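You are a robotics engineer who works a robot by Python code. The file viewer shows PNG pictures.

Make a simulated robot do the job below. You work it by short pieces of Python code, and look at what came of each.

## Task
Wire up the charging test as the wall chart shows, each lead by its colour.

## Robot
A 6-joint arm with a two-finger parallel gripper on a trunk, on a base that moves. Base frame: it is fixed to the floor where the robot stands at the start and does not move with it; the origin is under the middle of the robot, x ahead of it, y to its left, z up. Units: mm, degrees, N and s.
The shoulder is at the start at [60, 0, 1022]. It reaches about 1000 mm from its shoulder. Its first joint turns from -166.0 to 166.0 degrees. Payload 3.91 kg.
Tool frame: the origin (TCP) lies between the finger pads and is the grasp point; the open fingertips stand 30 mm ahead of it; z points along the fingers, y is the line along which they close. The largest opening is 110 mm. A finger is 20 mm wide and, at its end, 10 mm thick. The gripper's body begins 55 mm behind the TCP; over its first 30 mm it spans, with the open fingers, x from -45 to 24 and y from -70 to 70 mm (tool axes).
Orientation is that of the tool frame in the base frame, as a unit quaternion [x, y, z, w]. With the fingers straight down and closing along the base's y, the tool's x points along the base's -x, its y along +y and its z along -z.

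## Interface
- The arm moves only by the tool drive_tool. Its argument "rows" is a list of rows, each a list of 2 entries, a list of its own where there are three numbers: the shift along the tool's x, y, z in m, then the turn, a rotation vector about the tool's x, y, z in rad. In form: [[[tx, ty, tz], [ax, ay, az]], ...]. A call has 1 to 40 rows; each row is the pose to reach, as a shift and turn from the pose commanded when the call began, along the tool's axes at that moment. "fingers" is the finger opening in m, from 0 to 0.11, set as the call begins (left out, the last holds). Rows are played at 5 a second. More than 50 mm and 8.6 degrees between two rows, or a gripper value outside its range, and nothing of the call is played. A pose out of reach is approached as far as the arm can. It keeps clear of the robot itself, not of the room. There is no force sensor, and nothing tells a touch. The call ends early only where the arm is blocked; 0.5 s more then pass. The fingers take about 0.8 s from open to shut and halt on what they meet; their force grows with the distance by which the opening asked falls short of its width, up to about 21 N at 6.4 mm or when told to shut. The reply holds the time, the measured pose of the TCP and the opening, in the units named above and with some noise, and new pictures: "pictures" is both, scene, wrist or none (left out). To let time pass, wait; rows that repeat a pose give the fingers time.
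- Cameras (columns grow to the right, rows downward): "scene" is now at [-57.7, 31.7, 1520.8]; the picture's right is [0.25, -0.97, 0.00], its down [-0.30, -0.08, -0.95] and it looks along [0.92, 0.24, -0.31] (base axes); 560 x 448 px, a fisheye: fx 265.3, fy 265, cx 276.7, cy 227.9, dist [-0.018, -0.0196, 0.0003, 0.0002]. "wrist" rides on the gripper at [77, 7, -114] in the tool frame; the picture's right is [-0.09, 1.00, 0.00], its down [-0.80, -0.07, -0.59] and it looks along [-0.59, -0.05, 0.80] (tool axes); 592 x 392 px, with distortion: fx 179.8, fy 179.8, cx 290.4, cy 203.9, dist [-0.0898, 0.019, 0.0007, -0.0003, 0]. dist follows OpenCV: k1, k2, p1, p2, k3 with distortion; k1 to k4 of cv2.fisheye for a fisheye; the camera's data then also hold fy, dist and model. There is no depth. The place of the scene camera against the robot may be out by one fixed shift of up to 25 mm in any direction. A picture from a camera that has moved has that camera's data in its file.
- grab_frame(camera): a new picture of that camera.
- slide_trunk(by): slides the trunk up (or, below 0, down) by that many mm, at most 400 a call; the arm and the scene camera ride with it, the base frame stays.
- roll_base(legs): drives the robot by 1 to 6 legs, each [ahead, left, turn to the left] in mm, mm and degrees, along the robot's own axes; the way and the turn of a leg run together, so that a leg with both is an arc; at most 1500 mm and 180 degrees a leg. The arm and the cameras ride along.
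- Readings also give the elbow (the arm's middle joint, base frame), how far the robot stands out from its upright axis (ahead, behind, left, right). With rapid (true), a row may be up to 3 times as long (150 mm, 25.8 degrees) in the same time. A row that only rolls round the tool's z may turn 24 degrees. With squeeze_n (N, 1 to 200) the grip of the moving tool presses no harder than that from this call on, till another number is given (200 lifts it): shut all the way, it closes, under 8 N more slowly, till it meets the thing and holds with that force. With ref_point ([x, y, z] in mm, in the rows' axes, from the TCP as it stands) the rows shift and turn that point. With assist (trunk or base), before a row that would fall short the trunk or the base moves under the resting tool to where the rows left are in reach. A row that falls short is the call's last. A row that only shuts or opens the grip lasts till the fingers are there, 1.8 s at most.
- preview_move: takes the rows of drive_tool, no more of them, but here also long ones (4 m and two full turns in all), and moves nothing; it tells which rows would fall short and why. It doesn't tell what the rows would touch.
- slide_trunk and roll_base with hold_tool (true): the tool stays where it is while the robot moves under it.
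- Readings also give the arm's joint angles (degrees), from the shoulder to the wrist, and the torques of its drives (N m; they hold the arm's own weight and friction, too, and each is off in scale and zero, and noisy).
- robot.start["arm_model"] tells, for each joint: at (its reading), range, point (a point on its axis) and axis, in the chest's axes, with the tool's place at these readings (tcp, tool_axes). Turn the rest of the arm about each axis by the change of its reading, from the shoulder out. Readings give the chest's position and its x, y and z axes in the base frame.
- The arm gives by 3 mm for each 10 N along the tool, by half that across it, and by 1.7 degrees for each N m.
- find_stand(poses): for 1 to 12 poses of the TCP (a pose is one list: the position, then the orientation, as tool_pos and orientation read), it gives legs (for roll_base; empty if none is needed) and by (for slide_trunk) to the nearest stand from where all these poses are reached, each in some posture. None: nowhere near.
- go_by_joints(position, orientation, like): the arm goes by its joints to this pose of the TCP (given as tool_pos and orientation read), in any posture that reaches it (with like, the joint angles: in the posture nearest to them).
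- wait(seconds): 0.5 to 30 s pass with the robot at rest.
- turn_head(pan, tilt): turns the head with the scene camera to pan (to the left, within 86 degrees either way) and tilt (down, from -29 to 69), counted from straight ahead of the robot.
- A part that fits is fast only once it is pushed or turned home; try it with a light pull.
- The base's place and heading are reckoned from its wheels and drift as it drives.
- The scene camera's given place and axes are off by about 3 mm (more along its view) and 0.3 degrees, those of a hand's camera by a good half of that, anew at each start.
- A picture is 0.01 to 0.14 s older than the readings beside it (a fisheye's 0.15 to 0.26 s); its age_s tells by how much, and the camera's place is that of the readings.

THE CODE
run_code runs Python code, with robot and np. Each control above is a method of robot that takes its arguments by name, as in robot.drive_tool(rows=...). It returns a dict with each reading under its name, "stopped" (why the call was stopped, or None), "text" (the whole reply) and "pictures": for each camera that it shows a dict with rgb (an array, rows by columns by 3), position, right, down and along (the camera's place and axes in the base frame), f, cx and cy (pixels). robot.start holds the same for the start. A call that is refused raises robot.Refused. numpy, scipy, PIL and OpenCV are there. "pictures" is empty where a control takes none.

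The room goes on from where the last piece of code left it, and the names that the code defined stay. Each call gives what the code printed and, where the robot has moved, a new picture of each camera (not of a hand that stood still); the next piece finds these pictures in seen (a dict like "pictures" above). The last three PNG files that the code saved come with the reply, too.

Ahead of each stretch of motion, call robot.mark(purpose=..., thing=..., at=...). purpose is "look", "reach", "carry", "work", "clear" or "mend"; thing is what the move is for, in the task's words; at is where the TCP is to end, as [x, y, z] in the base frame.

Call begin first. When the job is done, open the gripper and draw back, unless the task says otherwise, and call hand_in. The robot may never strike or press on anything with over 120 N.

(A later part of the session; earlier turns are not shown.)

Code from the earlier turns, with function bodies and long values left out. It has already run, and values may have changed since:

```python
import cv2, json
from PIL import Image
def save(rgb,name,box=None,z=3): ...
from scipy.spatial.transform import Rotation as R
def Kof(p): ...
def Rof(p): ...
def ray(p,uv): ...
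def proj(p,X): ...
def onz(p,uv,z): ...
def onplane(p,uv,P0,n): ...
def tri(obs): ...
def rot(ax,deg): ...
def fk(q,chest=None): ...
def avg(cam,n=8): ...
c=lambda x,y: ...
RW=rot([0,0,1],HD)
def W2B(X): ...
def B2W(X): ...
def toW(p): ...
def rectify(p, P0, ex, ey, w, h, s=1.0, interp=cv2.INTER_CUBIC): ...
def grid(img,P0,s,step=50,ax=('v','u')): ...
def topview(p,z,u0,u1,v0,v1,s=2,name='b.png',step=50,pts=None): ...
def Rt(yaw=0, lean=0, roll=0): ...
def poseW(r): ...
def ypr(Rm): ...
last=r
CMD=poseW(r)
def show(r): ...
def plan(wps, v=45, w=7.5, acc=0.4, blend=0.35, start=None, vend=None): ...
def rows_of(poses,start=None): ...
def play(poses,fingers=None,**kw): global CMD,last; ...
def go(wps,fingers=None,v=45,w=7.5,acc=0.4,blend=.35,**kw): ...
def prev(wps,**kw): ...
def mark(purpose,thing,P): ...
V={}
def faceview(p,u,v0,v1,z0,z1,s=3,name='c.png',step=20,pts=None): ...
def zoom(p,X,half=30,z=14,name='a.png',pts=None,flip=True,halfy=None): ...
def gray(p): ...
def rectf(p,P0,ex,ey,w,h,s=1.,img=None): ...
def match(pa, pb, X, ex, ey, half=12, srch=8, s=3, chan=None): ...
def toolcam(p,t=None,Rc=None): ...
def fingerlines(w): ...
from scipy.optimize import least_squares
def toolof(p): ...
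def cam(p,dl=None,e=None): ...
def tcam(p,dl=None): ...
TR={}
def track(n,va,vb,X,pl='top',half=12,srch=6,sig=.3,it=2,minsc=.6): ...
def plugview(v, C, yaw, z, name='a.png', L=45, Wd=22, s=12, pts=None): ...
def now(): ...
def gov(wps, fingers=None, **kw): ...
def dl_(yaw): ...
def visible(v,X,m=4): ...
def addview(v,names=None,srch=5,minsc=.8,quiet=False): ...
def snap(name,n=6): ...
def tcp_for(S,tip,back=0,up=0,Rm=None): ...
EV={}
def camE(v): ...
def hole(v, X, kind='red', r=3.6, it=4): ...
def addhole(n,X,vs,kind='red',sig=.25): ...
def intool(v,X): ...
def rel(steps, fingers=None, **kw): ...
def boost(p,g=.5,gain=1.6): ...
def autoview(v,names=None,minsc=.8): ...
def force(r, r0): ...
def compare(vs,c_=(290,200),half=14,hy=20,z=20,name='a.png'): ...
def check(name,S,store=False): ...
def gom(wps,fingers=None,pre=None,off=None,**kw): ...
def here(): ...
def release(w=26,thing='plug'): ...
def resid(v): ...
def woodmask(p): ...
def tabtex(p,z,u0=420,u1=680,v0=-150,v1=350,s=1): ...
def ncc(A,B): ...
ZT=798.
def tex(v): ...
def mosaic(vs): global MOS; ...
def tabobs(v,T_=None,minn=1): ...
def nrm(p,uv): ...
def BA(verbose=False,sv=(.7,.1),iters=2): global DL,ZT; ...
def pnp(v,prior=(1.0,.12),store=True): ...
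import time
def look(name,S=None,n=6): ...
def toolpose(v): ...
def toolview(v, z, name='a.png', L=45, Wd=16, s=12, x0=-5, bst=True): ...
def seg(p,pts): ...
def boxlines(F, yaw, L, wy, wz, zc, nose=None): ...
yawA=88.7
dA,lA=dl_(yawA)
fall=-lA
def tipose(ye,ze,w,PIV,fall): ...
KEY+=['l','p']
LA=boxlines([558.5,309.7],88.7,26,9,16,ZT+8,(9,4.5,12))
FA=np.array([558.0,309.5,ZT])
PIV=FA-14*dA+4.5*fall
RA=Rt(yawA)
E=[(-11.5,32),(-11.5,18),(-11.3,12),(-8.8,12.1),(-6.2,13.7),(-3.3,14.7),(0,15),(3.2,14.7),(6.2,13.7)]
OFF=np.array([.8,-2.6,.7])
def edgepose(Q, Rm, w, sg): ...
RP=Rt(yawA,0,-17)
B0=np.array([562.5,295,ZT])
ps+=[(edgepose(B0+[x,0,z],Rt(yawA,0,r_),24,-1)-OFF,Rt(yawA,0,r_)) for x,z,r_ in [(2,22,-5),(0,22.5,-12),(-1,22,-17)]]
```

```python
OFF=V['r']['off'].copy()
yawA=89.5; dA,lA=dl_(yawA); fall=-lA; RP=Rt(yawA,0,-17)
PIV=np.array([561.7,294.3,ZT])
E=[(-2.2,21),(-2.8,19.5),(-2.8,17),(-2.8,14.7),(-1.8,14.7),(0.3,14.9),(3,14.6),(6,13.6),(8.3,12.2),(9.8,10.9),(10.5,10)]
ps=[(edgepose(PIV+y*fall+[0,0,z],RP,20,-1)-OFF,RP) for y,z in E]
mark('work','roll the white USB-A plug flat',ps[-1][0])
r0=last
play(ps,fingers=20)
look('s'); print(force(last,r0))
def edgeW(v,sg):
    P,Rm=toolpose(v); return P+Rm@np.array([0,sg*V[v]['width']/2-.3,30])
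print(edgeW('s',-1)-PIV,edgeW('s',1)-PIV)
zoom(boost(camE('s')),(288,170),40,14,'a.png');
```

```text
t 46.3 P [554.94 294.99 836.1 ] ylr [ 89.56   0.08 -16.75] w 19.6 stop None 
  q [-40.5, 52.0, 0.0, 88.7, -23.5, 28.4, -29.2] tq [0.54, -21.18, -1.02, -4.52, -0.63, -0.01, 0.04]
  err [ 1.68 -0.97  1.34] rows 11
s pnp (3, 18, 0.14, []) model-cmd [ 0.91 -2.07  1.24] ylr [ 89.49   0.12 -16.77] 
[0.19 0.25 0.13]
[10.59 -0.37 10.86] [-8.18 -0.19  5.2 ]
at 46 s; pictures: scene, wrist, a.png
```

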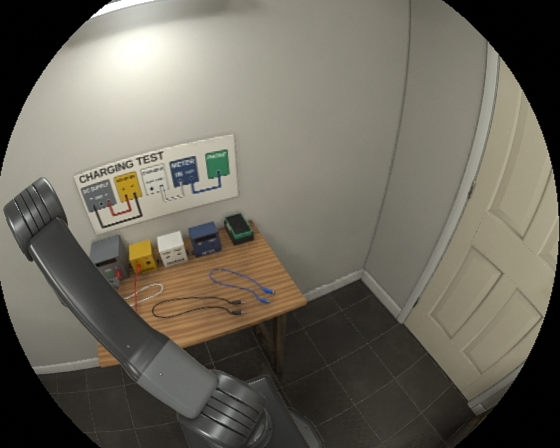

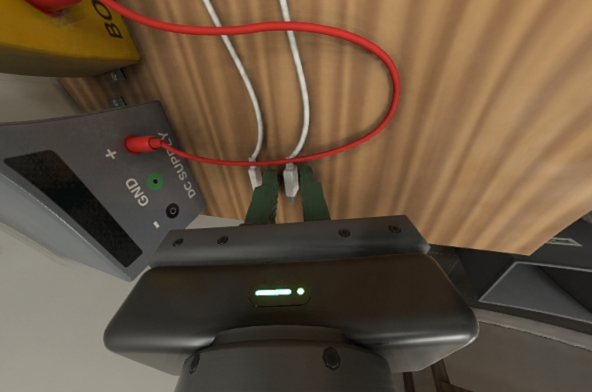

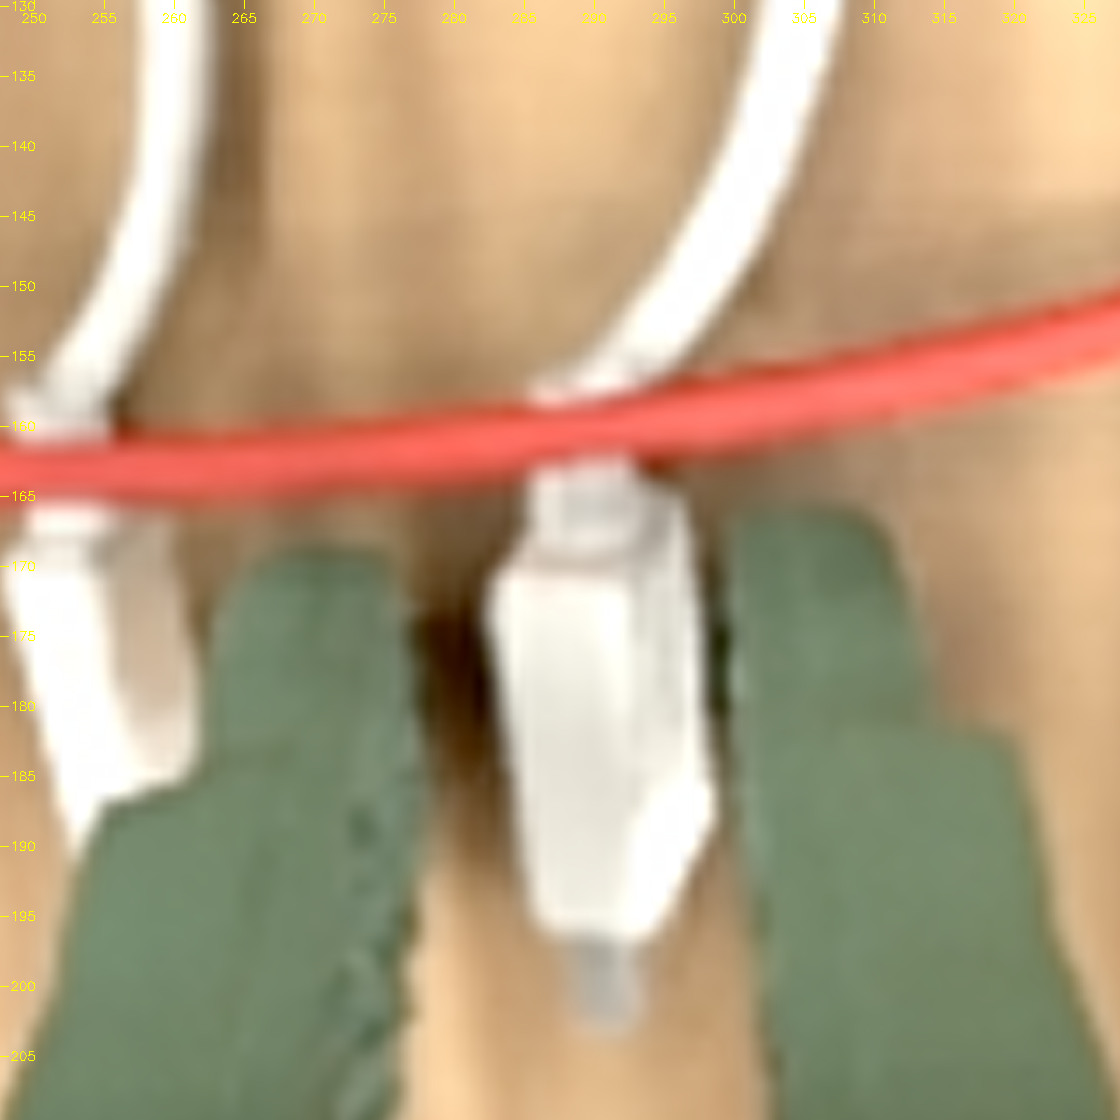

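```python
from scipy.spatial import ConvexHull
from scipy.ndimage import map_coordinates
SPH=np.array([[np.cos(t)*np.cos(f),np.cos(t)*np.sin(f),np.sin(t)] for t in np.radians(np.arange(-75,76,15)) for f in np.radians(np.arange(0,360,15))]+[[0,0,1],[0,0,-1]])
def Rplug(yaw,pitch,roll): return rot([0,0,1],yaw)@rot([0,1,0],-pitch)@rot([1,0,0],roll)   # x nose, y wide, z thin (roll 0 = flat)
def hull(p,F,Rp,L,Wd,Th,r=1.5,x1=0):
    C_=np.array([[x,y,z] for x in (x1-L+r,x1-r) for y in(-Wd/2+r,Wd/2-r) for z in(-Th/2+r,Th/2-r)])
    X=(C_[:,None]+r*SPH[None]).reshape(-1,3); uv=proj(p,X@Rp.T+F); h=ConvexHull(uv); return uv[h.vertices],X[h.vertices]
def edgepts(v,p,F,Rp,dims,chan,r=1.5,skip=None,srch=2.2):
    # image edge points near the body's outline
    uv,X=hull(p,F,Rp,*dims,r); img=chan(np.asarray(V[v]['rgb']).astype(float)); out=[]
    n=len(uv); cen=uv.mean(0); segs=np.roll(uv,-1,0)-uv; ln=np.linalg.norm(segs,axis=1); cs=np.r_[0,np.cumsum(ln)]
    for s_ in np.arange(0,cs[-1],1.):
        i=np.searchsorted(cs,s_,'right')-1; t=(s_-cs[i])/ln[i]; q=uv[i]+t*segs[i]; x=X[i]+t*(X[(i+1)%n]-X[i]); nn=np.array([segs[i][1],-segs[i][0]])/ln[i]
        if nn@(q-cen)<0: nn=-nn
        if skip and skip(x,q): continue
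        ts=np.arange(-srch,srch+.01,.1); pr=map_coordinates(img,[q[1]+ts*nn[1],q[0]+ts*nn[0]],order=3,mode='nearest'); g=-np.gradient(pr)*10; k=g.argmax()
        if 0<k<len(ts)-1 and g[k]>12: out.append(q+ts[k]*nn)
    return np.array(out)
def sdist(uv,pts):
    segs=np.roll(uv,-1,0)-uv; ln=np.linalg.norm(segs,axis=1); ok=ln>1e-6; nn=np.c_[segs[:,1],-segs[:,0]][ok]/ln[ok,None]; a_=uv[ok]
    nn*=np.sign(((a_-uv.mean(0))*nn).sum(1))[:,None]
    return (pts@nn.T-(a_*nn).sum(1)).max(1)
BLUE=lambda im:im[...,2]
skipA=lambda x,q:x[0]<-24
def fitplug(vs,x0,free,dims,chan=BLUE,skip=skipA,r=1.5,onTable=True,its=3,cams=None,prior=None):
    # x: u,v,z,yaw,pitch,roll,W,T,r
    x=np.array(list(x0)+[dims[1],dims[2],r],float); cs={v:(cams or camE)(v) for v in vs}
    def full(y):
        z=x.copy(); z[free]=y
        if onTable: a_=np.radians(z[5]); z[2]=ZT+(z[6]/2-z[8])*abs(np.sin(a_))+(z[7]/2-z[8])*abs(np.cos(a_))+z[8]
        return z
    x=full(x[free])
    for it in range(its):
        E_={v:edgepts(v,cs[v],x[:3],Rplug(*x[3:6]),(dims[0],x[6],x[7]),chan,x[8],skip,2.5 if it==0 else 1.5) for v in vs}
        def f(y):
            z=full(y); return np.concatenate([sdist(hull(cs[v],z[:3],Rplug(*z[3:6]),dims[0],z[6],z[7],z[8])[0],E_[v]) for v in vs if len(E_[v])]+([prior(z)] if prior else []))
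        so=least_squares(f,x[free],loss='soft_l1',f_scale=.2,diff_step=None,x_scale=1.); x=full(so.x)
    sd=np.sqrt(np.diag(np.linalg.pinv(so.jac.T@so.jac)))*.3
    print('fit',x,'sd',sd,'rms',np.sqrt(np.mean(so.fun**2)).round(2),'n',len(so.fun)); return x,E_
def outline(p,x,L=26,nose=(9,12,4.5)):
    Rp=Rplug(*x[3:6]); o=[hull(p,x[:3],Rp,L,x[6],x[7],x[8])[0],hull(p,x[:3],Rp,nose[0],nose[1],nose[2],.5,nose[0])[0]]
    return [np.vstack([h,h[:1]]) for h in o]
for v in 'h': pnp(v)
xA,E_=fitplug(['a','d','e','h','l','p'],[558.3,309.7,807,88.7,0,90],[0,1,2,3,6,7,8],(26,16,9),onTable=False); print(ZT)
xr,_=fitplug(['r'],[557.2,309.5,807,89.5,0,90],[0,1,3,5],(26,xA[6],xA[7]),r=xA[8])
xs,_=fitplug(['s'],[559.7,310,807,89.5,0,90],[0,1,3,5],(26,xA[6],xA[7]),r=xA[8])
xq,_=fitplug(['q'],[576,310,807,85,0,90],[0,1,3,5],(26,xA[6],xA[7]),r=xA[8])
Image.fromarray(np.hstack([zoom(camE(v),x[:3]-[0,10,0],20,12,None,halfy=28,pts=outline(camE(v),x)) for v,x in (('q',xq),('r',xr),('s',xs))])).save('a.png')
```

```text
fit [558.05 309.5  807.3   88.66   0.    90.    15.86   8.94   1.87] sd [0.03 0.08 0.15 0.13 0.36 0.05 0.18] rms 0.18 n 401
799.3641875251778
fit [557.22 309.75 807.33  90.11   0.    89.22  15.86   8.94   1.87] sd [0.12 0.17 0.47 0.6 ] rms 0.15 n 60
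fit [560.66 310.17 807.32  90.05   0.    90.64  15.86   8.94   1.87] sd [0.1  0.13 0.41 0.56] rms 0.13 n 63
fit [577.23 308.12 807.3   82.57   0.    89.85  15.86   8.94   1.87] sd [0.12 0.13 0.48 0.56] rms 0.19 n 61
at 46 s; pictures: a.png
```

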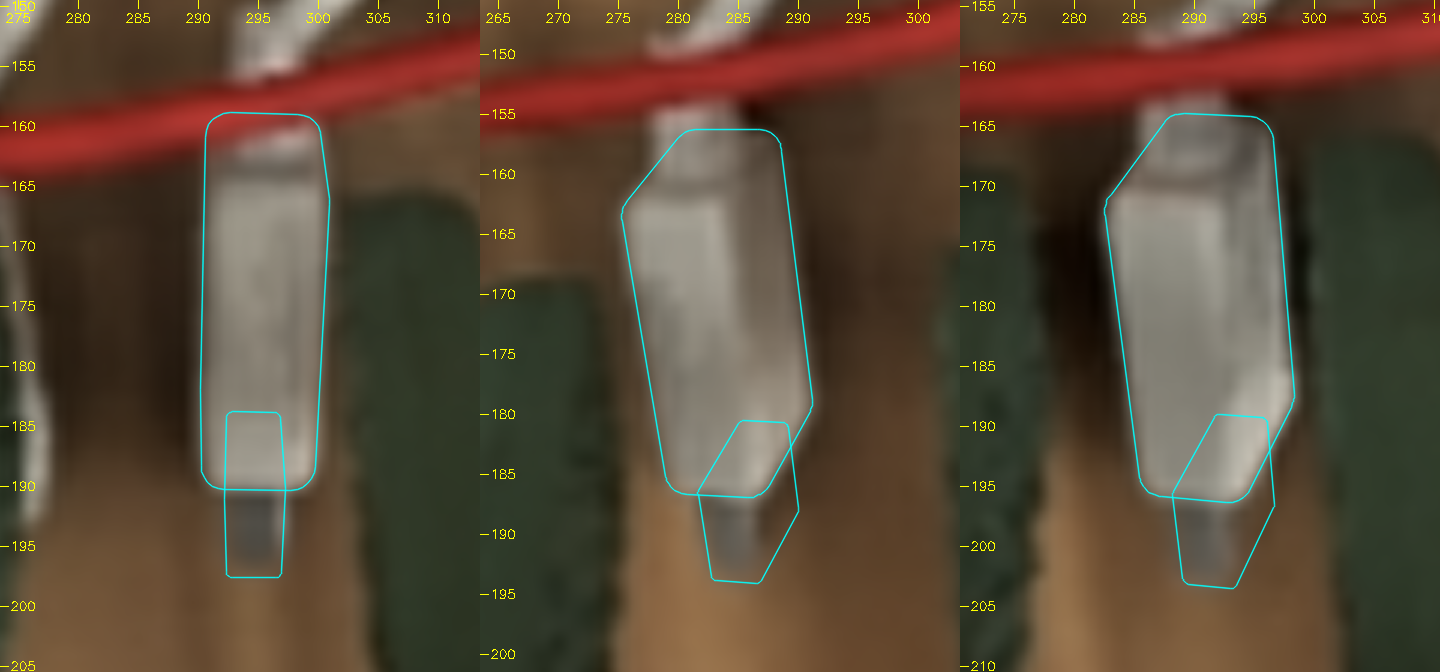

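```python
OFF=np.array([.6,-1.9,1.0])
yawA=90; dA,lA=dl_(yawA); fall=-lA; RP=Rt(yawA,0,-17)
PIV=np.array([565.15,294.5,ZT])
def edgerows(E,w=20): return [(edgepose(PIV+y*fall+[0,0,z],RP,w,-1)-OFF,RP) for y,z in E]
def state(v,roll0,y0=0):
    print('edges',edgeW(v,-1)-PIV,edgeW(v,1)-PIV,'F',force(last,r0))
mark('mend','roll the white USB-A plug flat',edgerows([(10,10)])[0][0])
play(edgerows([(6,15),(3,20),(-3,20),(-4,17),(-4,14.2),(-2.5,14.1),(0,14.3),(2.5,14.1)]))
look('t'); state('t',0)
zoom(camE('t'),(283,175),30,16,'a.png');
```

```text
t 48.2 P [549.39 294.89 841.8 ] ylr [ 89.96  -0.07 -17.23] w 20.3 stop None 
  q [-41.0, 51.1, 0.0, 89.7, -24.1, 28.2, -28.6] tq [-0.56, -16.87, -0.82, -2.0, -0.17, -0.04, 0.12]
  err [ 0.96 -1.51  3.66] rows 8
t pnp (3, 19, 0.1, []) model-cmd [-0.1  -1.94  3.31] ylr [ 89.91   0.1  -17.09] 
edges [ 1.98  0.09 16.57] [-17.43   0.13  10.6 ] F [ 0.56 -1.78  8.66]
at 48 s; pictures: scene, wrist, a.png
```

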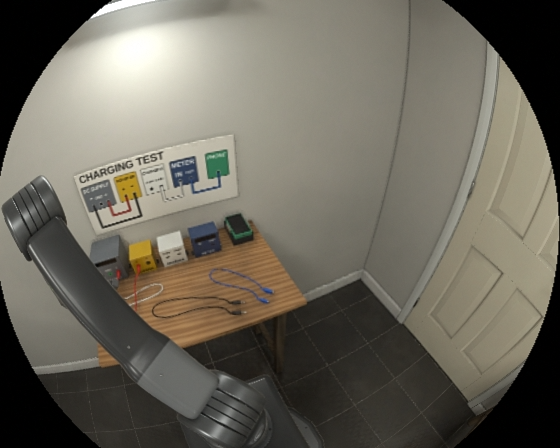

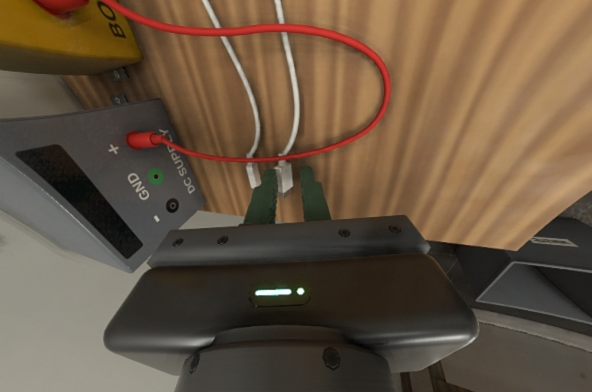

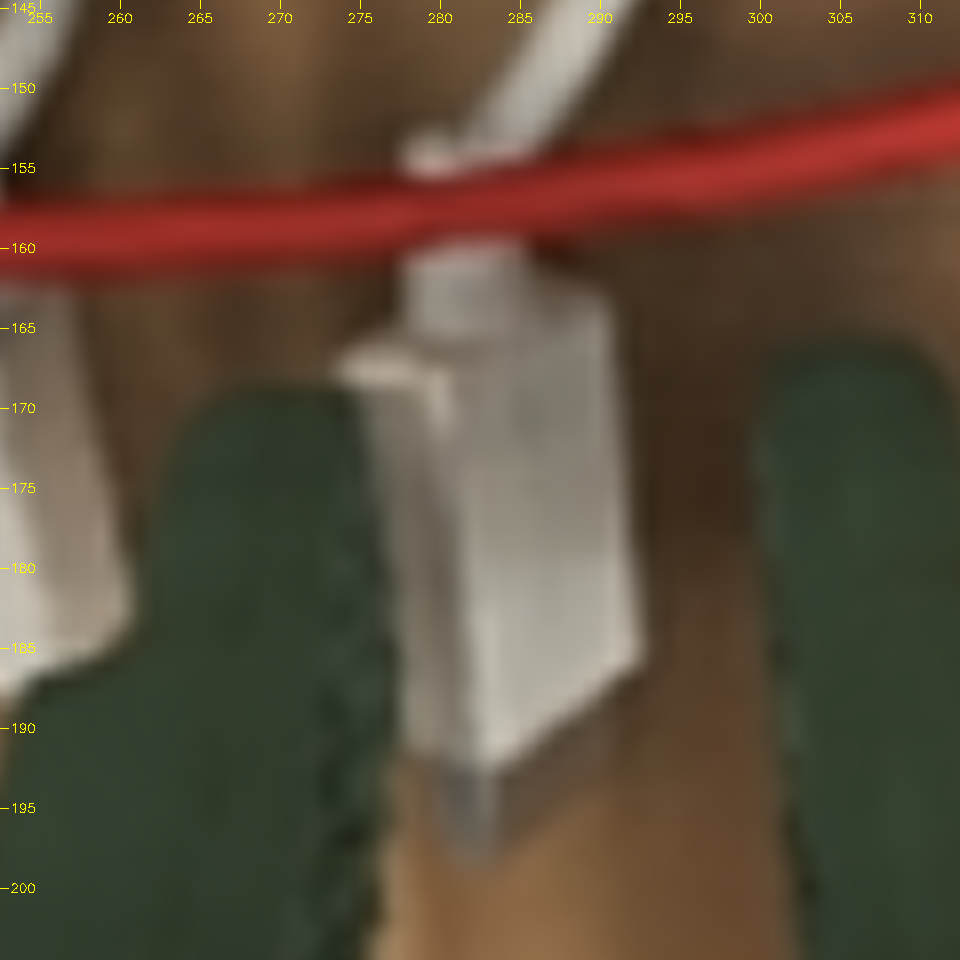

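```python
DA=(26,15.9,8.95)
def notfinger(v,m=1.5):
    w=V[v]['width']/2; polys=[cv2.convexHull(proj(tcam(v),[[10,sg*w-.3,30],[10,sg*(w+10),30],[10,sg*(w+16),0],[10,sg*(w+18),-45],[10,sg*w-.3,-20],[-10,sg*w-.3,-20],[-10,sg*w-.3,30]]).astype(np.float32)) for sg in(1,-1)]
    return lambda x,q:x[0]<-24 or any(cv2.pointPolygonTest(h,(float(q[0]),float(q[1])),True)>-m for h in polys)
def cross(x,name=None):
    Rp=Rplug(*x[3:6]); c_=x[:3]-14*Rp[:,0]
    return [np.round([(c_+Rp@[0,i*x[6]/2,j*x[7]/2]-PIV)@fall,(c_+Rp@[0,i*x[6]/2,j*x[7]/2]-PIV)[2]],1).tolist() for i in(1,-1) for j in(1,-1)]
xt,E_=fitplug(['t'],[563.5,310,807,90,0,108],[0,1,3,5],DA,r=1.87,skip=notfinger('t'))
print(cross(xt))
zoom(camE('t'),(283,178),25,16,'a.png',pts=outline(camE('t'),xt)+list(E_['t']));
```

```text
fit [564.05 310.62 807.84  89.93   0.   110.    15.9    8.95   1.87] sd [0.16 0.14 0.61 1.77] rms 0.11 n 37
[[5.8, 14.4], [-2.6, 17.5], [0.4, -0.5], [-8.0, 2.5]]
at 48 s; pictures: a.png
```

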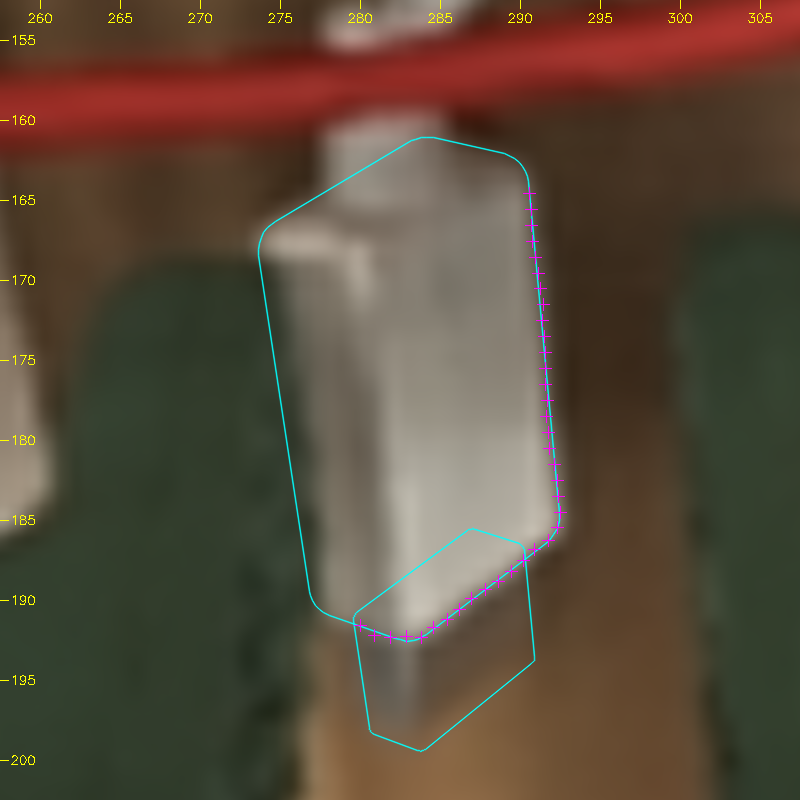

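```python
def edgerows2(E,w=20): return [(edgepose(PIV+y*fall+[0,0,z],Rt(yawA,0,-r_),w,-1)-OFF,Rt(yawA,0,-r_)) for y,z,r_ in E]
OFF=np.array([.3,-1.9,1.1])
play(edgerows2([(4.5,14.4,18.5),(6.5,14,20),(8.3,13.3,21.5),(9.6,12.6,23),(10.4,12.0,23.5)]))
look('u'); state('u',0)
xu,E_=fitplug(['u'],[569,310.6,807,90,0,142],[0,1,3,5],DA,r=1.87,skip=notfinger('u')); print(cross(xu))
zoom(camE('u'),(286,178),28,16,'a.png',pts=outline(camE('u'),xu));
```

```text
t 49.3 P [553.39 295.95 835.  ] ylr [ 90.     0.03 -23.03] w 20.1 stop None 
  q [-40.6, 51.8, 0.0, 94.7, -44.5, 21.3, -9.1] tq [1.25, -18.87, -0.79, -3.15, -0.45, 0.01, 0.13]
  err [-0.45 -0.45  1.33] rows 5
u pnp (3, 15, 0.15, []) model-cmd [-0.51 -1.49  1.8 ] ylr [ 89.96   0.04 -22.99] 
edges [ 9.27  0.55 12.55] [-9.23  0.57  4.7 ] F [-1.85  0.29  5.56]
fit [572.21 310.21 806.67  83.42   0.   147.89  15.9    8.95   1.87] sd [0.71 0.08 2.36 0.  ] rms 0.08 n 9
[[14.5, 7.7], [9.8, 15.3], [1.1, -0.7], [-3.6, 6.9]]
at 49 s; pictures: scene, wrist, a.png
```

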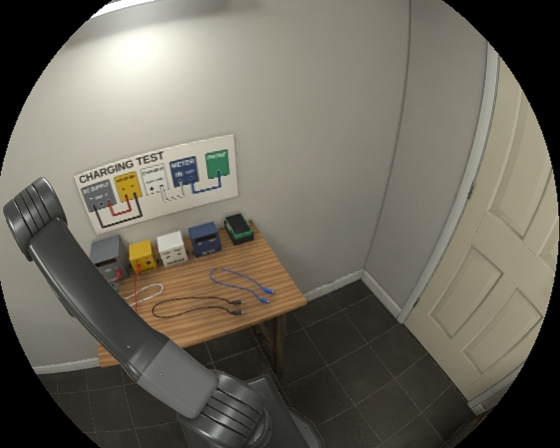

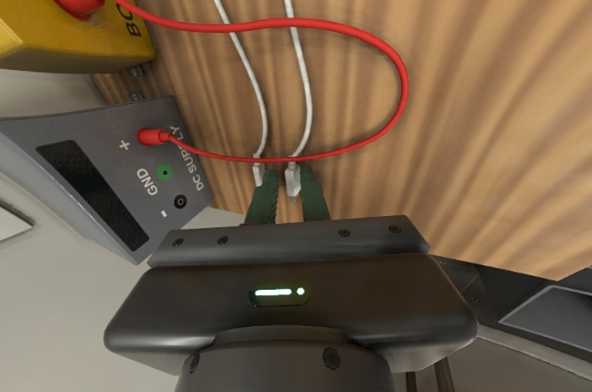

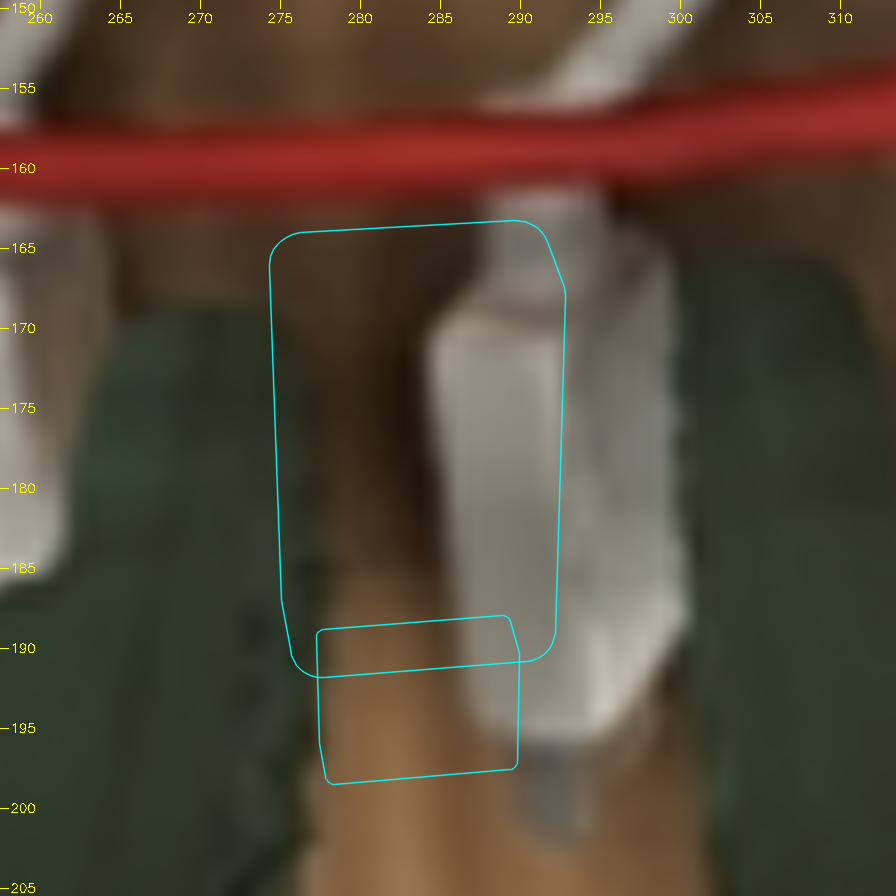

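```python
xu,E_=fitplug(['u'],[560.5,310.6,807,90,0,90],[0,1,3,5],DA,r=1.87,skip=notfinger('u')); print(cross(xu))
def sim2d(cmd,par,T,dt=1e-4,rec=0.1):
    # cmd(t)->(n,4): inner edge of the far finger y,z (m), hand roll, opening. plug starts upright, far face at y=0
    n=len(par['mp']); Wd,Th,r_=par['W'],par['T'],par['r']; m=par['m']; I=m*(Wd**2+Th**2)/12; g=9.81
    kt=par['tau']*m*g*Wd/2/(np.pi/2); ct=kt*par['tc']+2e-7
    y=-Th/2+0*m; z=Wd/2+0*m; th=0*m; vy=0*m; vz=0*m; om=0*m
    def ctr(c): return np.stack([c[:,0]-c[:,3]/2*np.cos(c[:,2]),c[:,1]-c[:,3]/2*np.sin(c[:,2]),c[:,2],c[:,3]],1)
    aim=ctr(cmd(0)); a1=aim.copy(); H=aim[:,:2].copy(); Hv=0*H; w=aim[:,3].copy(); wv=0*w; Mh=3.;Kh=3000.
    K=2e4; Cc=3.; st=np.zeros((20,n)); out=[]; sg=np.array([[1,1],[1,-1],[-1,1],[-1,-1]])
    for k in range(int(T/dt)):
        if k%20==0:
            c=ctr(cmd(k*dt)); a1+=(c-a1)*20*dt/.07; aim+=(a1-aim)*20*dt/.07; cp,sp=np.cos(aim[:,2]),np.sin(aim[:,2]); wc=cmd(k*dt)[:,4] if cmd(k*dt).shape[1]>4 else aim[:,3]
        c_,s_=np.cos(th),np.sin(th)   # plug axes: T=(c,-s), W=(s,c)
        cy=y+sg[:,:1]*(Th/2-r_)*c_+sg[:,1:]*(Wd/2-r_)*s_; cz=z-sg[:,:1]*(Th/2-r_)*s_+sg[:,1:]*(Wd/2-r_)*c_
        PY=[cy];PZ=[cz-r_];NY=[0*cy];NZ=[1+0*cy];PEN=[r_-cz];MU=[par['mt']+0*cy];SG=[0*cy]
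        for f in(1,-1):
            ey=H[:,0]+f*w/2*cp; ez=H[:,1]+f*w/2*sp
            a_=f*((cy-ey)*cp+(cz-ez)*sp); b_=-(cy-ey)*sp+(cz-ez)*cp     # into the finger, up the finger
            d1=-a_; d2=-b_; side=d1>d2; ok=np.where(side,b_>0,(a_>0)&(a_<.01))&(a_<.01)
            pen=np.where(ok,r_-np.maximum(d1,d2),-1); ny=np.where(side,-f*cp,sp); nz=np.where(side,-f*sp,-cp)
            PY.append(cy-r_*ny);PZ.append(cz-r_*nz);NY.append(ny);NZ.append(nz);PEN.append(pen);MU.append(np.where(side|(a_<.003),par['mp'],par['mf']));SG.append(f+0*cy)
            qy=np.stack([ey,ey+f*.01*cp]); qz=np.stack([ez,ez+f*.01*sp])
            lt=(qy-y)*c_-(qz-z)*s_; lw=(qy-y)*s_+(qz-z)*c_; dt_=np.abs(lt)-(Th/2-r_); dw=np.abs(lw)-(Wd/2-r_)
            ot,ow=np.maximum(dt_,0),np.maximum(dw,0); L=np.hypot(ot,ow); ins=L<1e-9
            nt=np.where(ins,dt_>dw,ot/(L+1e-12))*np.sign(lt); nw=np.where(ins,dt_<=dw,ow/(L+1e-12))*np.sign(lw)
            PY.append(qy);PZ.append(qz);NY.append(-(nt*c_+nw*s_));NZ.append(-(-nt*s_+nw*c_));PEN.append(r_-np.where(ins,np.maximum(dt_,dw),L));MU.append(np.stack([par['mp'],par['mf']]));SG.append(f+0*qy)
        PY,PZ,NY,NZ,PEN,MU,SG=[np.vstack(a) for a in(PY,PZ,NY,NZ,PEN,MU,SG)]; fi=np.abs(SG)
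        ry,rz=PY-y,PZ-z; uy=vy+om*rz-fi*Hv[:,0]-SG*wv/2*cp; uz=vz-om*ry-fi*Hv[:,1]-SG*wv/2*sp
        fn=np.where(PEN>0,np.maximum(K*PEN-Cc*(uy*NY+uz*NZ),0),0); ut=uy*NZ-uz*NY
        S_=st[:16]; S_-=K*.5*ut*dt; np.clip(S_,-MU*fn,MU*fn,out=S_); ft=np.clip(S_-1.*ut,-MU*fn,MU*fn)
        Fy=fn*NY+ft*NZ; Fz=fn*NZ-ft*NY
        vy+=(Fy.sum(0)/m)*dt; vz+=(Fz.sum(0)/m-g)*dt; om+=(((rz*Fy-ry*Fz).sum(0)-kt*th)/I)*dt; om/=1+ct/I*dt
        y+=vy*dt; z+=vz*dt; th+=om*dt
        low=H[:,1]-(w/2+par['tf'])*np.abs(sp); Ft=np.maximum(-low*3e4-(low<0)*100*Hv[:,1],0)*(low<0)
        Hv[:,0]+=(Kh*(aim[:,0]-H[:,0])-130*Hv[:,0]-(Fy*fi).sum(0))/Mh*dt; Hv[:,1]+=(Kh*(aim[:,1]-H[:,1])-130*Hv[:,1]-(Fz*fi).sum(0)+Ft)/Mh*dt; H+=Hv*dt
        Fw=-((Fy*cp+Fz*sp)*SG).sum(0)/2; wv+=(np.clip(3300*(wc-w),-par['sq'],21)+Fw-150*wv)/.2*dt; w+=wv*dt
        if k%int(rec/dt)==0: out.append(np.stack([np.degrees(th),y*1e3,z*1e3,w*1e3,np.degrees(aim[:,2])],1))
    return np.array(out)
def mkcmd(rows,n,err=None,step=.2):
    A=np.array(rows,float); A=A if A.ndim==3 else np.repeat(A[:,None],n,1)
    A=A.copy()
    if err is not None: A[:,:,:2]+=err[:,:2]; A[:,:,3]+=err[:,2]; A[:,:,4]+=err[:,2]
    A=A*[1e-3,1e-3,np.pi/180,1e-3,1e-3]
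    def cmd(t):
        i=min(int(t/step),len(A)-1); j=min(i+1,len(A)-1); f=t/step-i; return A[i]+(A[j]-A[i])*min(f,1)
    return cmd
rng=np.random.default_rng(0)
def mkpar(n,Wd=16,Th=9):
    p=dict(mp=rng.uniform(.4,1.3,n),mt=rng.uniform(.2,.7,n),tau=np.exp(rng.uniform(np.log(.5),np.log(6),n)),tc=np.exp(rng.uniform(np.log(.003),np.log(.1),n)),m=np.full(n,.006),r=rng.choice([0,.0019],n,p=[.7,.3]),W=np.full(n,Wd*1e-3),T=np.full(n,Th*1e-3),tf=np.full(n,.01),sq=np.full(n,21.))
    p['mf']=p['mp']*rng.uniform(.5,1,n); return p
n=400; par=mkpar(n)
rows=[(-4,17,17),(-4,14.1,17),(-2.6,14.1,17),(-.3,14.3,17),(2.2,14.1,17),(2.2,14.1,17),(2.2,14.1,17),(4,14.4,18.5),(6,14,20),(7.8,13.3,21.5),(9.1,12.6,23),(9.6,12.,23.2),(9.6,12,23.2)]
t0=time.time(); o3=sim2d(mkcmd([(*r_,20,20) for r_ in rows],n),par,2.8); print(time.time()-t0)
ok=(np.abs(o3[12,:,0]-20)<5)&(o3[-1,:,0]<6)
print('tipped',(np.abs(o3[12,:,0]-20)<5).sum(),'consistent',ok.sum())
for k in ('mp','mt','tau','tc','r'): print(k,np.percentile(par[k][ok],[5,25,50,75,95]))
print('max theta',np.percentile(o3[:,ok,0].max(0),[5,25,50,75,95]),'end y',np.percentile(o3[-1,ok,1],[5,25,50,75,95]))
```

```text
fit [560.79 310.41 807.42  90.15   0.    92.47  15.9    8.95   1.87] sd [0.28 0.18 0.59 2.99] rms 0.14 n 37
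[[0.5, 15.8], [-8.5, 16.2], [-0.2, -0.1], [-9.1, 0.3]]
19.38707137107849
tipped 386 consistent 194
mp [0.44 0.61 0.89 1.12 1.26]
mt [0.24 0.29 0.34 0.41 0.48]
tau [0.63 1.12 1.9  3.36 4.76]
tc [0.   0.01 0.02 0.04 0.09]
r [0. 0. 0. 0. 0.]
max theta [27.48 31.71 37.13 45.61 53.12] end y [-4.3  -4.3  -4.3  -4.29 -4.29]
at 49 s; pictures: none, as the robot has not moved
```

```python
sub={k:v[ok][:120] for k,v in par.items()}; n2=len(sub['mp'])
o=sim2d(mkcmd([(*r_,20,20) for r_ in rows],n2),sub,2.8,rec=.01)
for i in np.argsort(-sub['mp'])[[0,10,25,60]]:
    print({k:round(float(sub[k][i]),3) for k in('mp','mt','tau','tc')})
    j=o[:,i,0].argmax(); print(np.c_[np.arange(j-12,j+14,2)*.01,o[j-12:j+14:2,i,:3]].T)
```

```text
{'mp': 1.296, 'mt': 0.399, 'tau': 4.235, 'tc': 0.024}
[[ 1.84  1.86  1.88  1.9   1.92  1.94  1.96  1.98  2.    2.02  2.04  2.06  2.08]
 [46.08 47.76 49.05 50.01 50.75 51.42 52.07 43.52 27.44  9.07 -1.67 -0.02  0.  ]
 [ 1.01  0.97  0.99  1.06  1.16  1.26  1.37  0.85 -1.27 -4.15 -5.9  -5.38 -5.37]
 [ 8.76  8.69  8.62  8.57  8.53  8.49  8.46  8.89  9.17  8.61  8.23  8.    8.  ]]
{'mp': 1.254, 'mt': 0.347, 'tau': 1.884, 'tc': 0.043}
[[ 1.58  1.6   1.62  1.64  1.66  1.68  1.7   1.72  1.74  1.76  1.78  1.8   1.82]
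 [30.93 31.69 32.47 33.26 34.06 34.86 38.47 31.72 21.62  9.81 -0.31  0.   -0.  ]
 [ 0.16  0.28  0.4   0.52  0.65  0.78  0.39 -0.6  -2.22 -4.05 -5.75 -6.51 -6.51]
 [ 9.01  9.01  9.    9.    9.    8.99  9.06  9.17  9.09  8.65  8.12  8.    8.  ]]
{'mp': 1.177, 'mt': 0.283, 'tau': 3.871, 'tc': 0.016}
[[ 1.49  1.51  1.53  1.55  1.57  1.59  1.61  1.63  1.65  1.67  1.69  1.71  1.73]
 [27.7  28.37 29.06 29.77 30.51 31.27 35.68 23.01 26.41 28.6  30.47 31.69 32.52]
 [-0.35 -0.25 -0.14 -0.02  0.09  0.21 -0.11 -1.28 -1.52 -1.6  -1.62 -1.56 -1.44]
 [ 8.99  8.99  9.    9.    9.01  9.01  9.11  9.11  9.16  9.15  9.16  9.15  9.15]]
{'mp': 0.885, 'mt': 0.442, 'tau': 3.336, 'tc': 0.004}
[[ 1.89  1.91  1.93  1.95  1.97  1.99  2.01  2.03  2.05  2.07  2.09  2.11  2.13]
 [47.63 49.26 50.5  51.43 52.15 52.79 53.4  43.94 20.23  0.55 -3.42  0.12 -0.  ]
 [ 1.36  1.31  1.32  1.38  1.47  1.57  1.67  1.   -1.56 -4.43 -4.95 -4.22 -4.13]
 [ 8.69  8.61  8.54  8.49  8.45  8.41  8.37  8.88  9.06  8.73  8.26  8.02  8.  ]]
at 49 s; pictures: none, as the robot has not moved
```

```python
good={k:v[ok] for k,v in par.items()}
def batch(strats,m=100,Wd=16,Th=9,seed=1,errs=(.6,.6,.25),ret=False,pp=None):
    rg=np.random.default_rng(seed); G_=pp or good; I_=rg.integers(0,len(G_['mp']),m); err=rg.normal(0,1,(m,3))*errs
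    L=max(len(s_) for s_ in strats.values()); A=np.concatenate([np.repeat(np.array(list(s_)+[s_[-1]]*(L-len(s_)),float)[:,None],m,1) for s_ in strats.values()],1)
    p={k:np.tile(v[I_],len(strats)) for k,v in G_.items()}; p['W'][:]=Wd*1e-3; p['T'][:]=Th*1e-3
    o=sim2d(mkcmd(A,A.shape[1],np.tile(err,(len(strats),1))),p,L*.2+.2)
    for i,k in enumerate(strats):
        e=o[-1,i*m:(i+1)*m]; relr=90-e[:,0]-e[:,4]; s_=(e[:,3]>Wd-1.5)&(np.abs(relr)<30)&(e[:,2]>Wd*.75)
        print(k,'success',s_.mean().round(2),'rel roll',np.percentile(relr[s_],[10,50,90]) if s_.any() else '','held>45 by row',np.round((o[3::2,i*m:(i+1)*m,0]>45).mean(1),1))
    if ret: return o,p,err
def fin(r_,lift=12):
    y,z,f,w=r_; return [(y,z,f,w,w),(y,z,f,w,0),(y,z,f,w,0),(y,z+lift,f,w,0),(y,z+lift,f,w,0)]
def full(rows): return [(*r_,r_[3]) for r_ in rows]+fin(rows[-1])
def karc(th,phi,b,pre,Wd=16,Th=9,dy=0):
    t=np.radians(th); f=np.radians(phi); K_=np.array([-Th*np.cos(t)+Wd*np.sin(t),Th*np.sin(t)+Wd*np.cos(t)])
    return K_[0]-b*np.cos(f)+dy,K_[1]-b*np.sin(f)-pre
S={}
S['P26']=full([(-3,18,26,18.3),(-3,14.8,26,18.3),(0,15,26,18.3),(3.5,14.8,26,18.3),(7,13.6,26,18.3),(9,11.8,26,18.3)])
S['P26snap']=full([(-3,18,26,18.3),(-3,14,26,18.3),(0,12,26,18.3),(4,11.5,26,18.3),(8,11.5,26,18.3)])
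def kpath(b=3,w=17,pre=1,phi=18,end=78,slide=6):
    rows=[(*karc(0,-10,b,-4),-10,w),(*karc(0,-10,b,pre-1.1),-10,w),(*karc(12,-10,b,pre),-10,w),(*karc(26,-3,b,pre),-3,w),(*karc(42,4,b,pre),4,w),(*karc(58,11,b,pre*.5),11,w),(*karc(end,phi,b,0),phi,w)]
    y,z=rows[-1][:2]
    return full(rows+[(y+slide,z,phi,w),(y+slide+3,z-1,phi-3,w)])
S['K3']=kpath(); S['K2']=kpath(b=2,w=17.3); S['K3w20']=kpath(w=20)
t0=time.time(); batch(S,m=100); print(time.time()-t0)
```

```text
P26 success 0.35 rel roll [ 9.19 16.61 25.05] held>45 by row [0.  0.  0.  0.  0.2 0.2 0.2 0.2 0.2 0.2 0.2 0.2 0.2 0.2]
P26snap success 0.24 rel roll [-7.82 18.26 24.76] held>45 by row [0.  0.  0.  0.2 0.2 0.2 0.2 0.2 0.2 0.2 0.2 0.2 0.2 0.2]
K3 success 0.06 rel roll [ 3.73 12.56 17.92] held>45 by row [0.  0.  0.  0.  0.3 0.3 0.3 0.3 0.3 0.3 0.3 0.2 0.2 0.2]
K2 success 0.05 rel roll [ 8.56 16.72 18.71] held>45 by row [0.  0.  0.  0.  0.4 0.4 0.3 0.3 0.3 0.3 0.3 0.2 0.2 0.2]
K3w20 success 0.01 rel roll [23.61 23.61 23.61] held>45 by row [0.  0.  0.  0.  0.3 0.3 0.3 0.2 0.2 0.2 0.2 0.2 0.2 0.1]
25.783177852630615
at 49 s; pictures: none, as the robot has not moved
```

```python
topview(camE('p'),ZT,300,520,170,380,4,'a.png',step=20); topview(camE('s'),ZT,300,520,170,380,4,'b.png',step=20)
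CH=B2W(last['chest position']); CA=RW.T@np.array(last['chest axes']).T; print(CH,CA)
def ik(P,Rm,q0,dz=0):
    Pc=CA.T@(np.array(P)-CH-[0,0,dz]); Rc=CA.T@Rm; ii=[0,1,3,4,5,6]
    def f(x):
        q=np.zeros(7);q[ii]=x;p,r_,_=fk(q); return np.r_[p-Pc,200*R.from_matrix(r_@Rc.T).as_rotvec()]
    so=least_squares(f,np.array(q0,float)[ii]); q=np.zeros(7); q[ii]=so.x; return q,np.abs(so.fun).max()
def Redge(phi,yaw=90): return Rt(yaw,0,-phi if yaw>0 else phi)
for yaw,v_ in ((90,290),(90,200),(90,100),(-90,-290)):
  for dz in (0,):
    q=np.array([-40,40,0,100,0,40,-50.]) if yaw>0 else np.array([40,40,0,100,0,40,50.])
    print(yaw,v_,dz)
    for phi in (0,10,20,30,45,60,75,90):
        Rm=Redge(phi,yaw); q,e=ik(np.array([338,v_,807])-30*Rm[:,2],Rm,q,dz); print('  ',phi,q.round(),round(e,1),(fk(q)[2][[3,5]]@CA.T+CH).round().tolist())
```

```text
[   3.79    3.96 1022.6 ] [[ 1. -0.  0.]
 [ 0.  1.  0.]
 [-0. -0.  1.]]
90 290 0
   0 [-56.  42.   0. 107.  -0.  31. -34.] 0.0 [[205.0, 209.0, 1377.0], [338.0, 290.0, 1042.0]]
   10 [-60.  41.   0. 116. -27.  20.  -5.] 0.0 [[188.0, 216.0, 1379.0], [297.0, 290.0, 1038.0]]
   20 [-57.  42.   0. 125. -84.  17.  49.] 0.0 [[201.0, 214.0, 1375.0], [258.0, 290.0, 1028.0]]
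   30 [ -58.   44.    0.  128. -109.   27.   75.] 0.0 [[206.0, 226.0, 1365.0], [221.0, 290.0, 1011.0]]
   45 [ -64.   51.    0.  130. -117.   45.   91.] 0.0 [[197.0, 274.0, 1333.0], [172.0, 290.0, 973.0]]
   60 [ -71.   60.    0.  130. -114.   64.  101.] 0.0 [[177.0, 332.0, 1281.0], [134.0, 290.0, 925.0]]
   75 [ -77.   70.    0.  127. -107.   80.  107.] 0.0 [[152.0, 381.0, 1215.0], [111.0, 290.0, 868.0]]
   90 [-80.  80.   0. 122. -99.  94. 112.] 0.0 [[135.0, 412.0, 1145.0], [103.0, 290.0, 807.0]]
90 200 0
   0 [-47.  38.   0. 117.  -0.  24. -43.] 0.0 [[221.0, 169.0, 1391.0], [338.0, 200.0, 1042.0]]
   10 [-46.  38.   0. 131. -61.   8.  17.] 0.0 [[223.0, 167.0, 1391.0], [297.0, 200.0, 1038.0]]
   20 [ -37.   40.    0.  134. -130.   16.   76.] 0.0 [[253.0, 144.0, 1386.0], [258.0, 200.0, 1028.0]]
   30 [ -40.   43.    0.  137. -140.   30.   90.] 0.0 [[262.0, 169.0, 1370.0], [221.0, 200.0, 1011.0]]
   45 [ -49.   53.    0.  141. -140.   55.  103.] 0.0 [[272.0, 239.0, 1320.0], [172.0, 200.0, 973.0]]
   60 [ -59.   66.    0.  142. -130.   76.  114.] 0.0 [[258.0, 321.0, 1243.0], [134.0, 200.0, 925.0]]
   75 [ -68.   78.    0.  139. -116.   90.  124.] 0.0 [[214.0, 385.0, 1160.0], [111.0, 200.0, 868.0]]
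   90 [ -75.   88.    0.  133. -101.  100.  130.] 0.0 [[173.0, 417.0, 1086.0], [103.0, 200.0, 807.0]]
90 100 0
   0 [-32.  36.   0. 125.  -0.  19. -57.] 0.0 [[245.0, 118.0, 1399.0], [338.0, 100.0, 1042.0]]
   10 [ -10.   37.    0.  136. -147.    3.   67.] 0.0 [[278.0, 41.0, 1397.0], [297.0, 100.0, 1038.0]]
   20 [  -9.   39.    0.  139. -169.   18.   89.] 0.0 [[292.0, 41.0, 1389.0], [258.0, 100.0, 1028.0]]
   30 [ -11.   46.    0.  144. -171.   40.   93.] 0.0 [[332.0, 57.0, 1358.0], [220.0, 100.0, 1011.0]]
   45 [ -16.   66.    0.  150. -169.   81.  100.] 0.0 [[424.0, 106.0, 1240.0], [172.0, 100.0, 973.0]]
   60 [ -24.   89.    0.  152. -157.  116.  113.] 0.0 [[455.0, 179.0, 1081.0], [134.0, 100.0, 925.0]]
   75 [ -42.   99.    0.  149. -128.  124.  139.] 0.0 [[383.0, 295.0, 1006.0], [111.0, 100.0, 868.0]]
   90 [ -60.  105.    0.  142. -103.  117.  154.] 0.0 [[276.0, 375.0, 962.0], [103.0, 100.0, 807.0]]
-90 -290 0
   0 [ 38.  42.   0. 107.   0.  31.  52.] 0.0 [[263.0, -150.0, 1375.0], [338.0, -290.0, 1042.0]]
   10 [ 42.  40.   0. 108.  16.  24.  34.] 0.0 [[244.0, -158.0, 1382.0], [297.0, -290.0, 1038.0]]
   20 [ 49.  40.   0. 108.  41.  23.   5.] 0.0 [[223.0, -176.0, 1383.0], [257.0, -290.0, 1028.0]]
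   30 [ 57.  42.   0. 109.  66.  28. -26.] 0.0 [[199.0, -206.0, 1377.0], [220.0, -290.0, 1010.0]]
   45 [ 69.  47.   0. 110.  87.  42. -58.] 0.0 [[165.0, -262.0, 1350.0], [172.0, -290.0, 973.0]]
   60 [ 78.  57.   0. 110.  95.  58. -75.] 0.0 [[136.0, -321.0, 1301.0], [134.0, -290.0, 924.0]]
   75 [ 82.  67.   0. 108.  96.  74. -84.] 0.0 [[115.0, -370.0, 1237.0], [111.0, -290.0, 868.0]]
   90 [ 84.  77.   0. 103.  96.  90. -90.] 0.0 [[109.0, -403.0, 1167.0], [103.0, -290.0, 807.0]]
at 49 s; pictures: a.png, b.png
```

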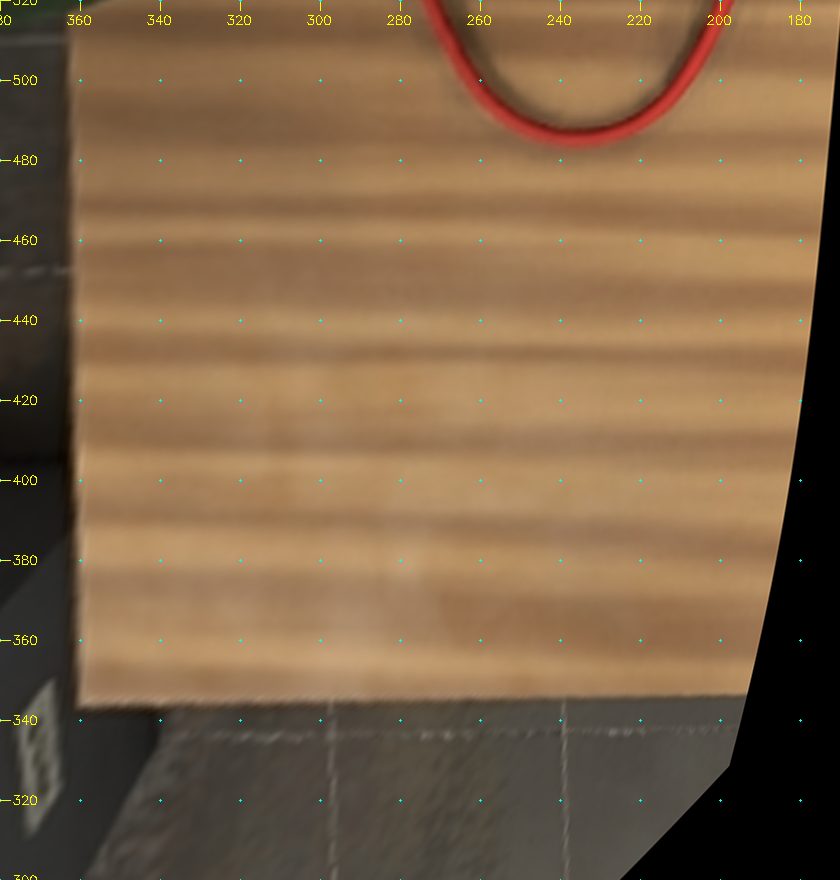

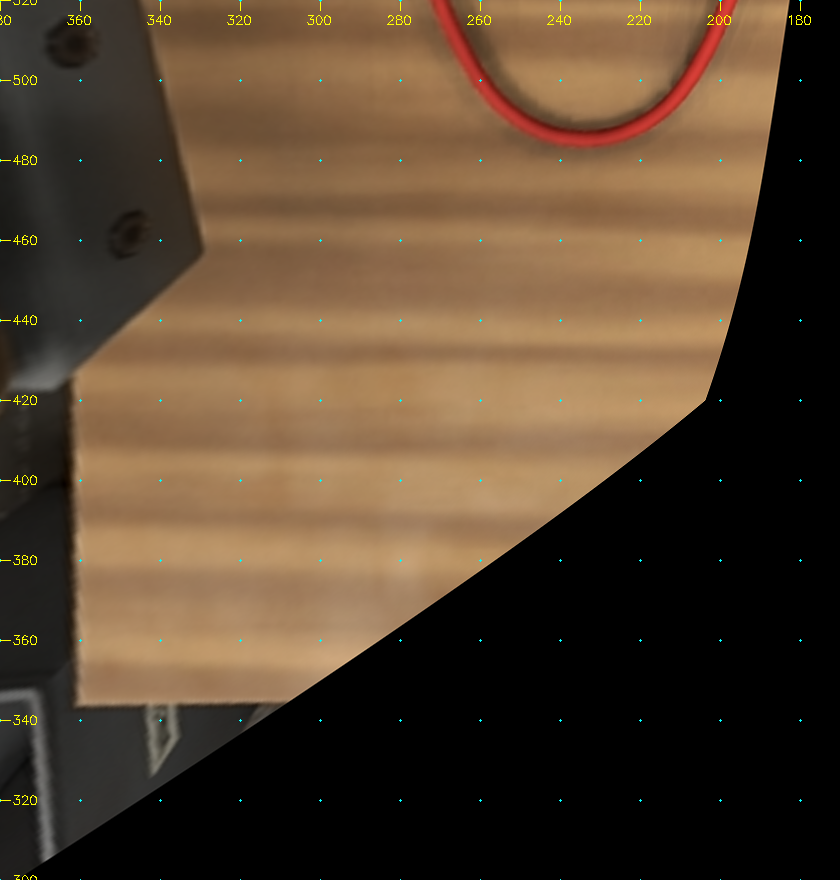

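```python
OFF=np.array([.2,-1.8,.6]); PIV=np.array([565.2,294.5,ZT])
mark('mend','roll the white USB-A plug flat',edgerows2([(12,9.6,15)])[0][0])
play(edgerows2([(7.5,16.5,23),(4,22,19),(-1,25,12),(-6,25,4),(-10,24.5,-4),(-12,23.5,-11),(-12.4,22.5,-16)]))
look('v'); state('v',0)
xv,E_=fitplug(['v'],[560.7,310.4,807,90,0,90],[0,1,3],DA,r=1.87,skip=notfinger('v')); print(cross(xv))
zoom(camE('v'),(280,172),34,14,'a.png',pts=outline(camE('v'),xv));
```

```text
t 51.2 P [553.79 295.35 852.6 ] ylr [90.19 -0.02 16.17] w 20.1 stop None 
  q [-34.0, 58.3, 0.0, 63.1, 9.4, 72.2, -60.0] tq [0.08, -24.63, -0.9, -5.25, -0.7, 0.25, 0.15]
  err [ 2.82 -0.95 -0.34] rows 7
v pnp (3, 24, 0.08, []) model-cmd [ 2.   -2.31  0.75] ylr [90.03  0.09 16.2 ] 
edges [-10.76  -0.33  22.74] [-30.06  -0.35  28.35] F [ 0.72 -0.19 -5.89]
fit [561.14 301.43 807.31  90.87   0.    90.    15.9    8.95   1.87] sd [0.53 0.01 2.62] rms 0.06 n 8
[[0.6, 15.9], [-8.3, 15.9], [0.6, 0.0], [-8.3, 0.0]]
at 51 s; pictures: scene, wrist, a.png
```

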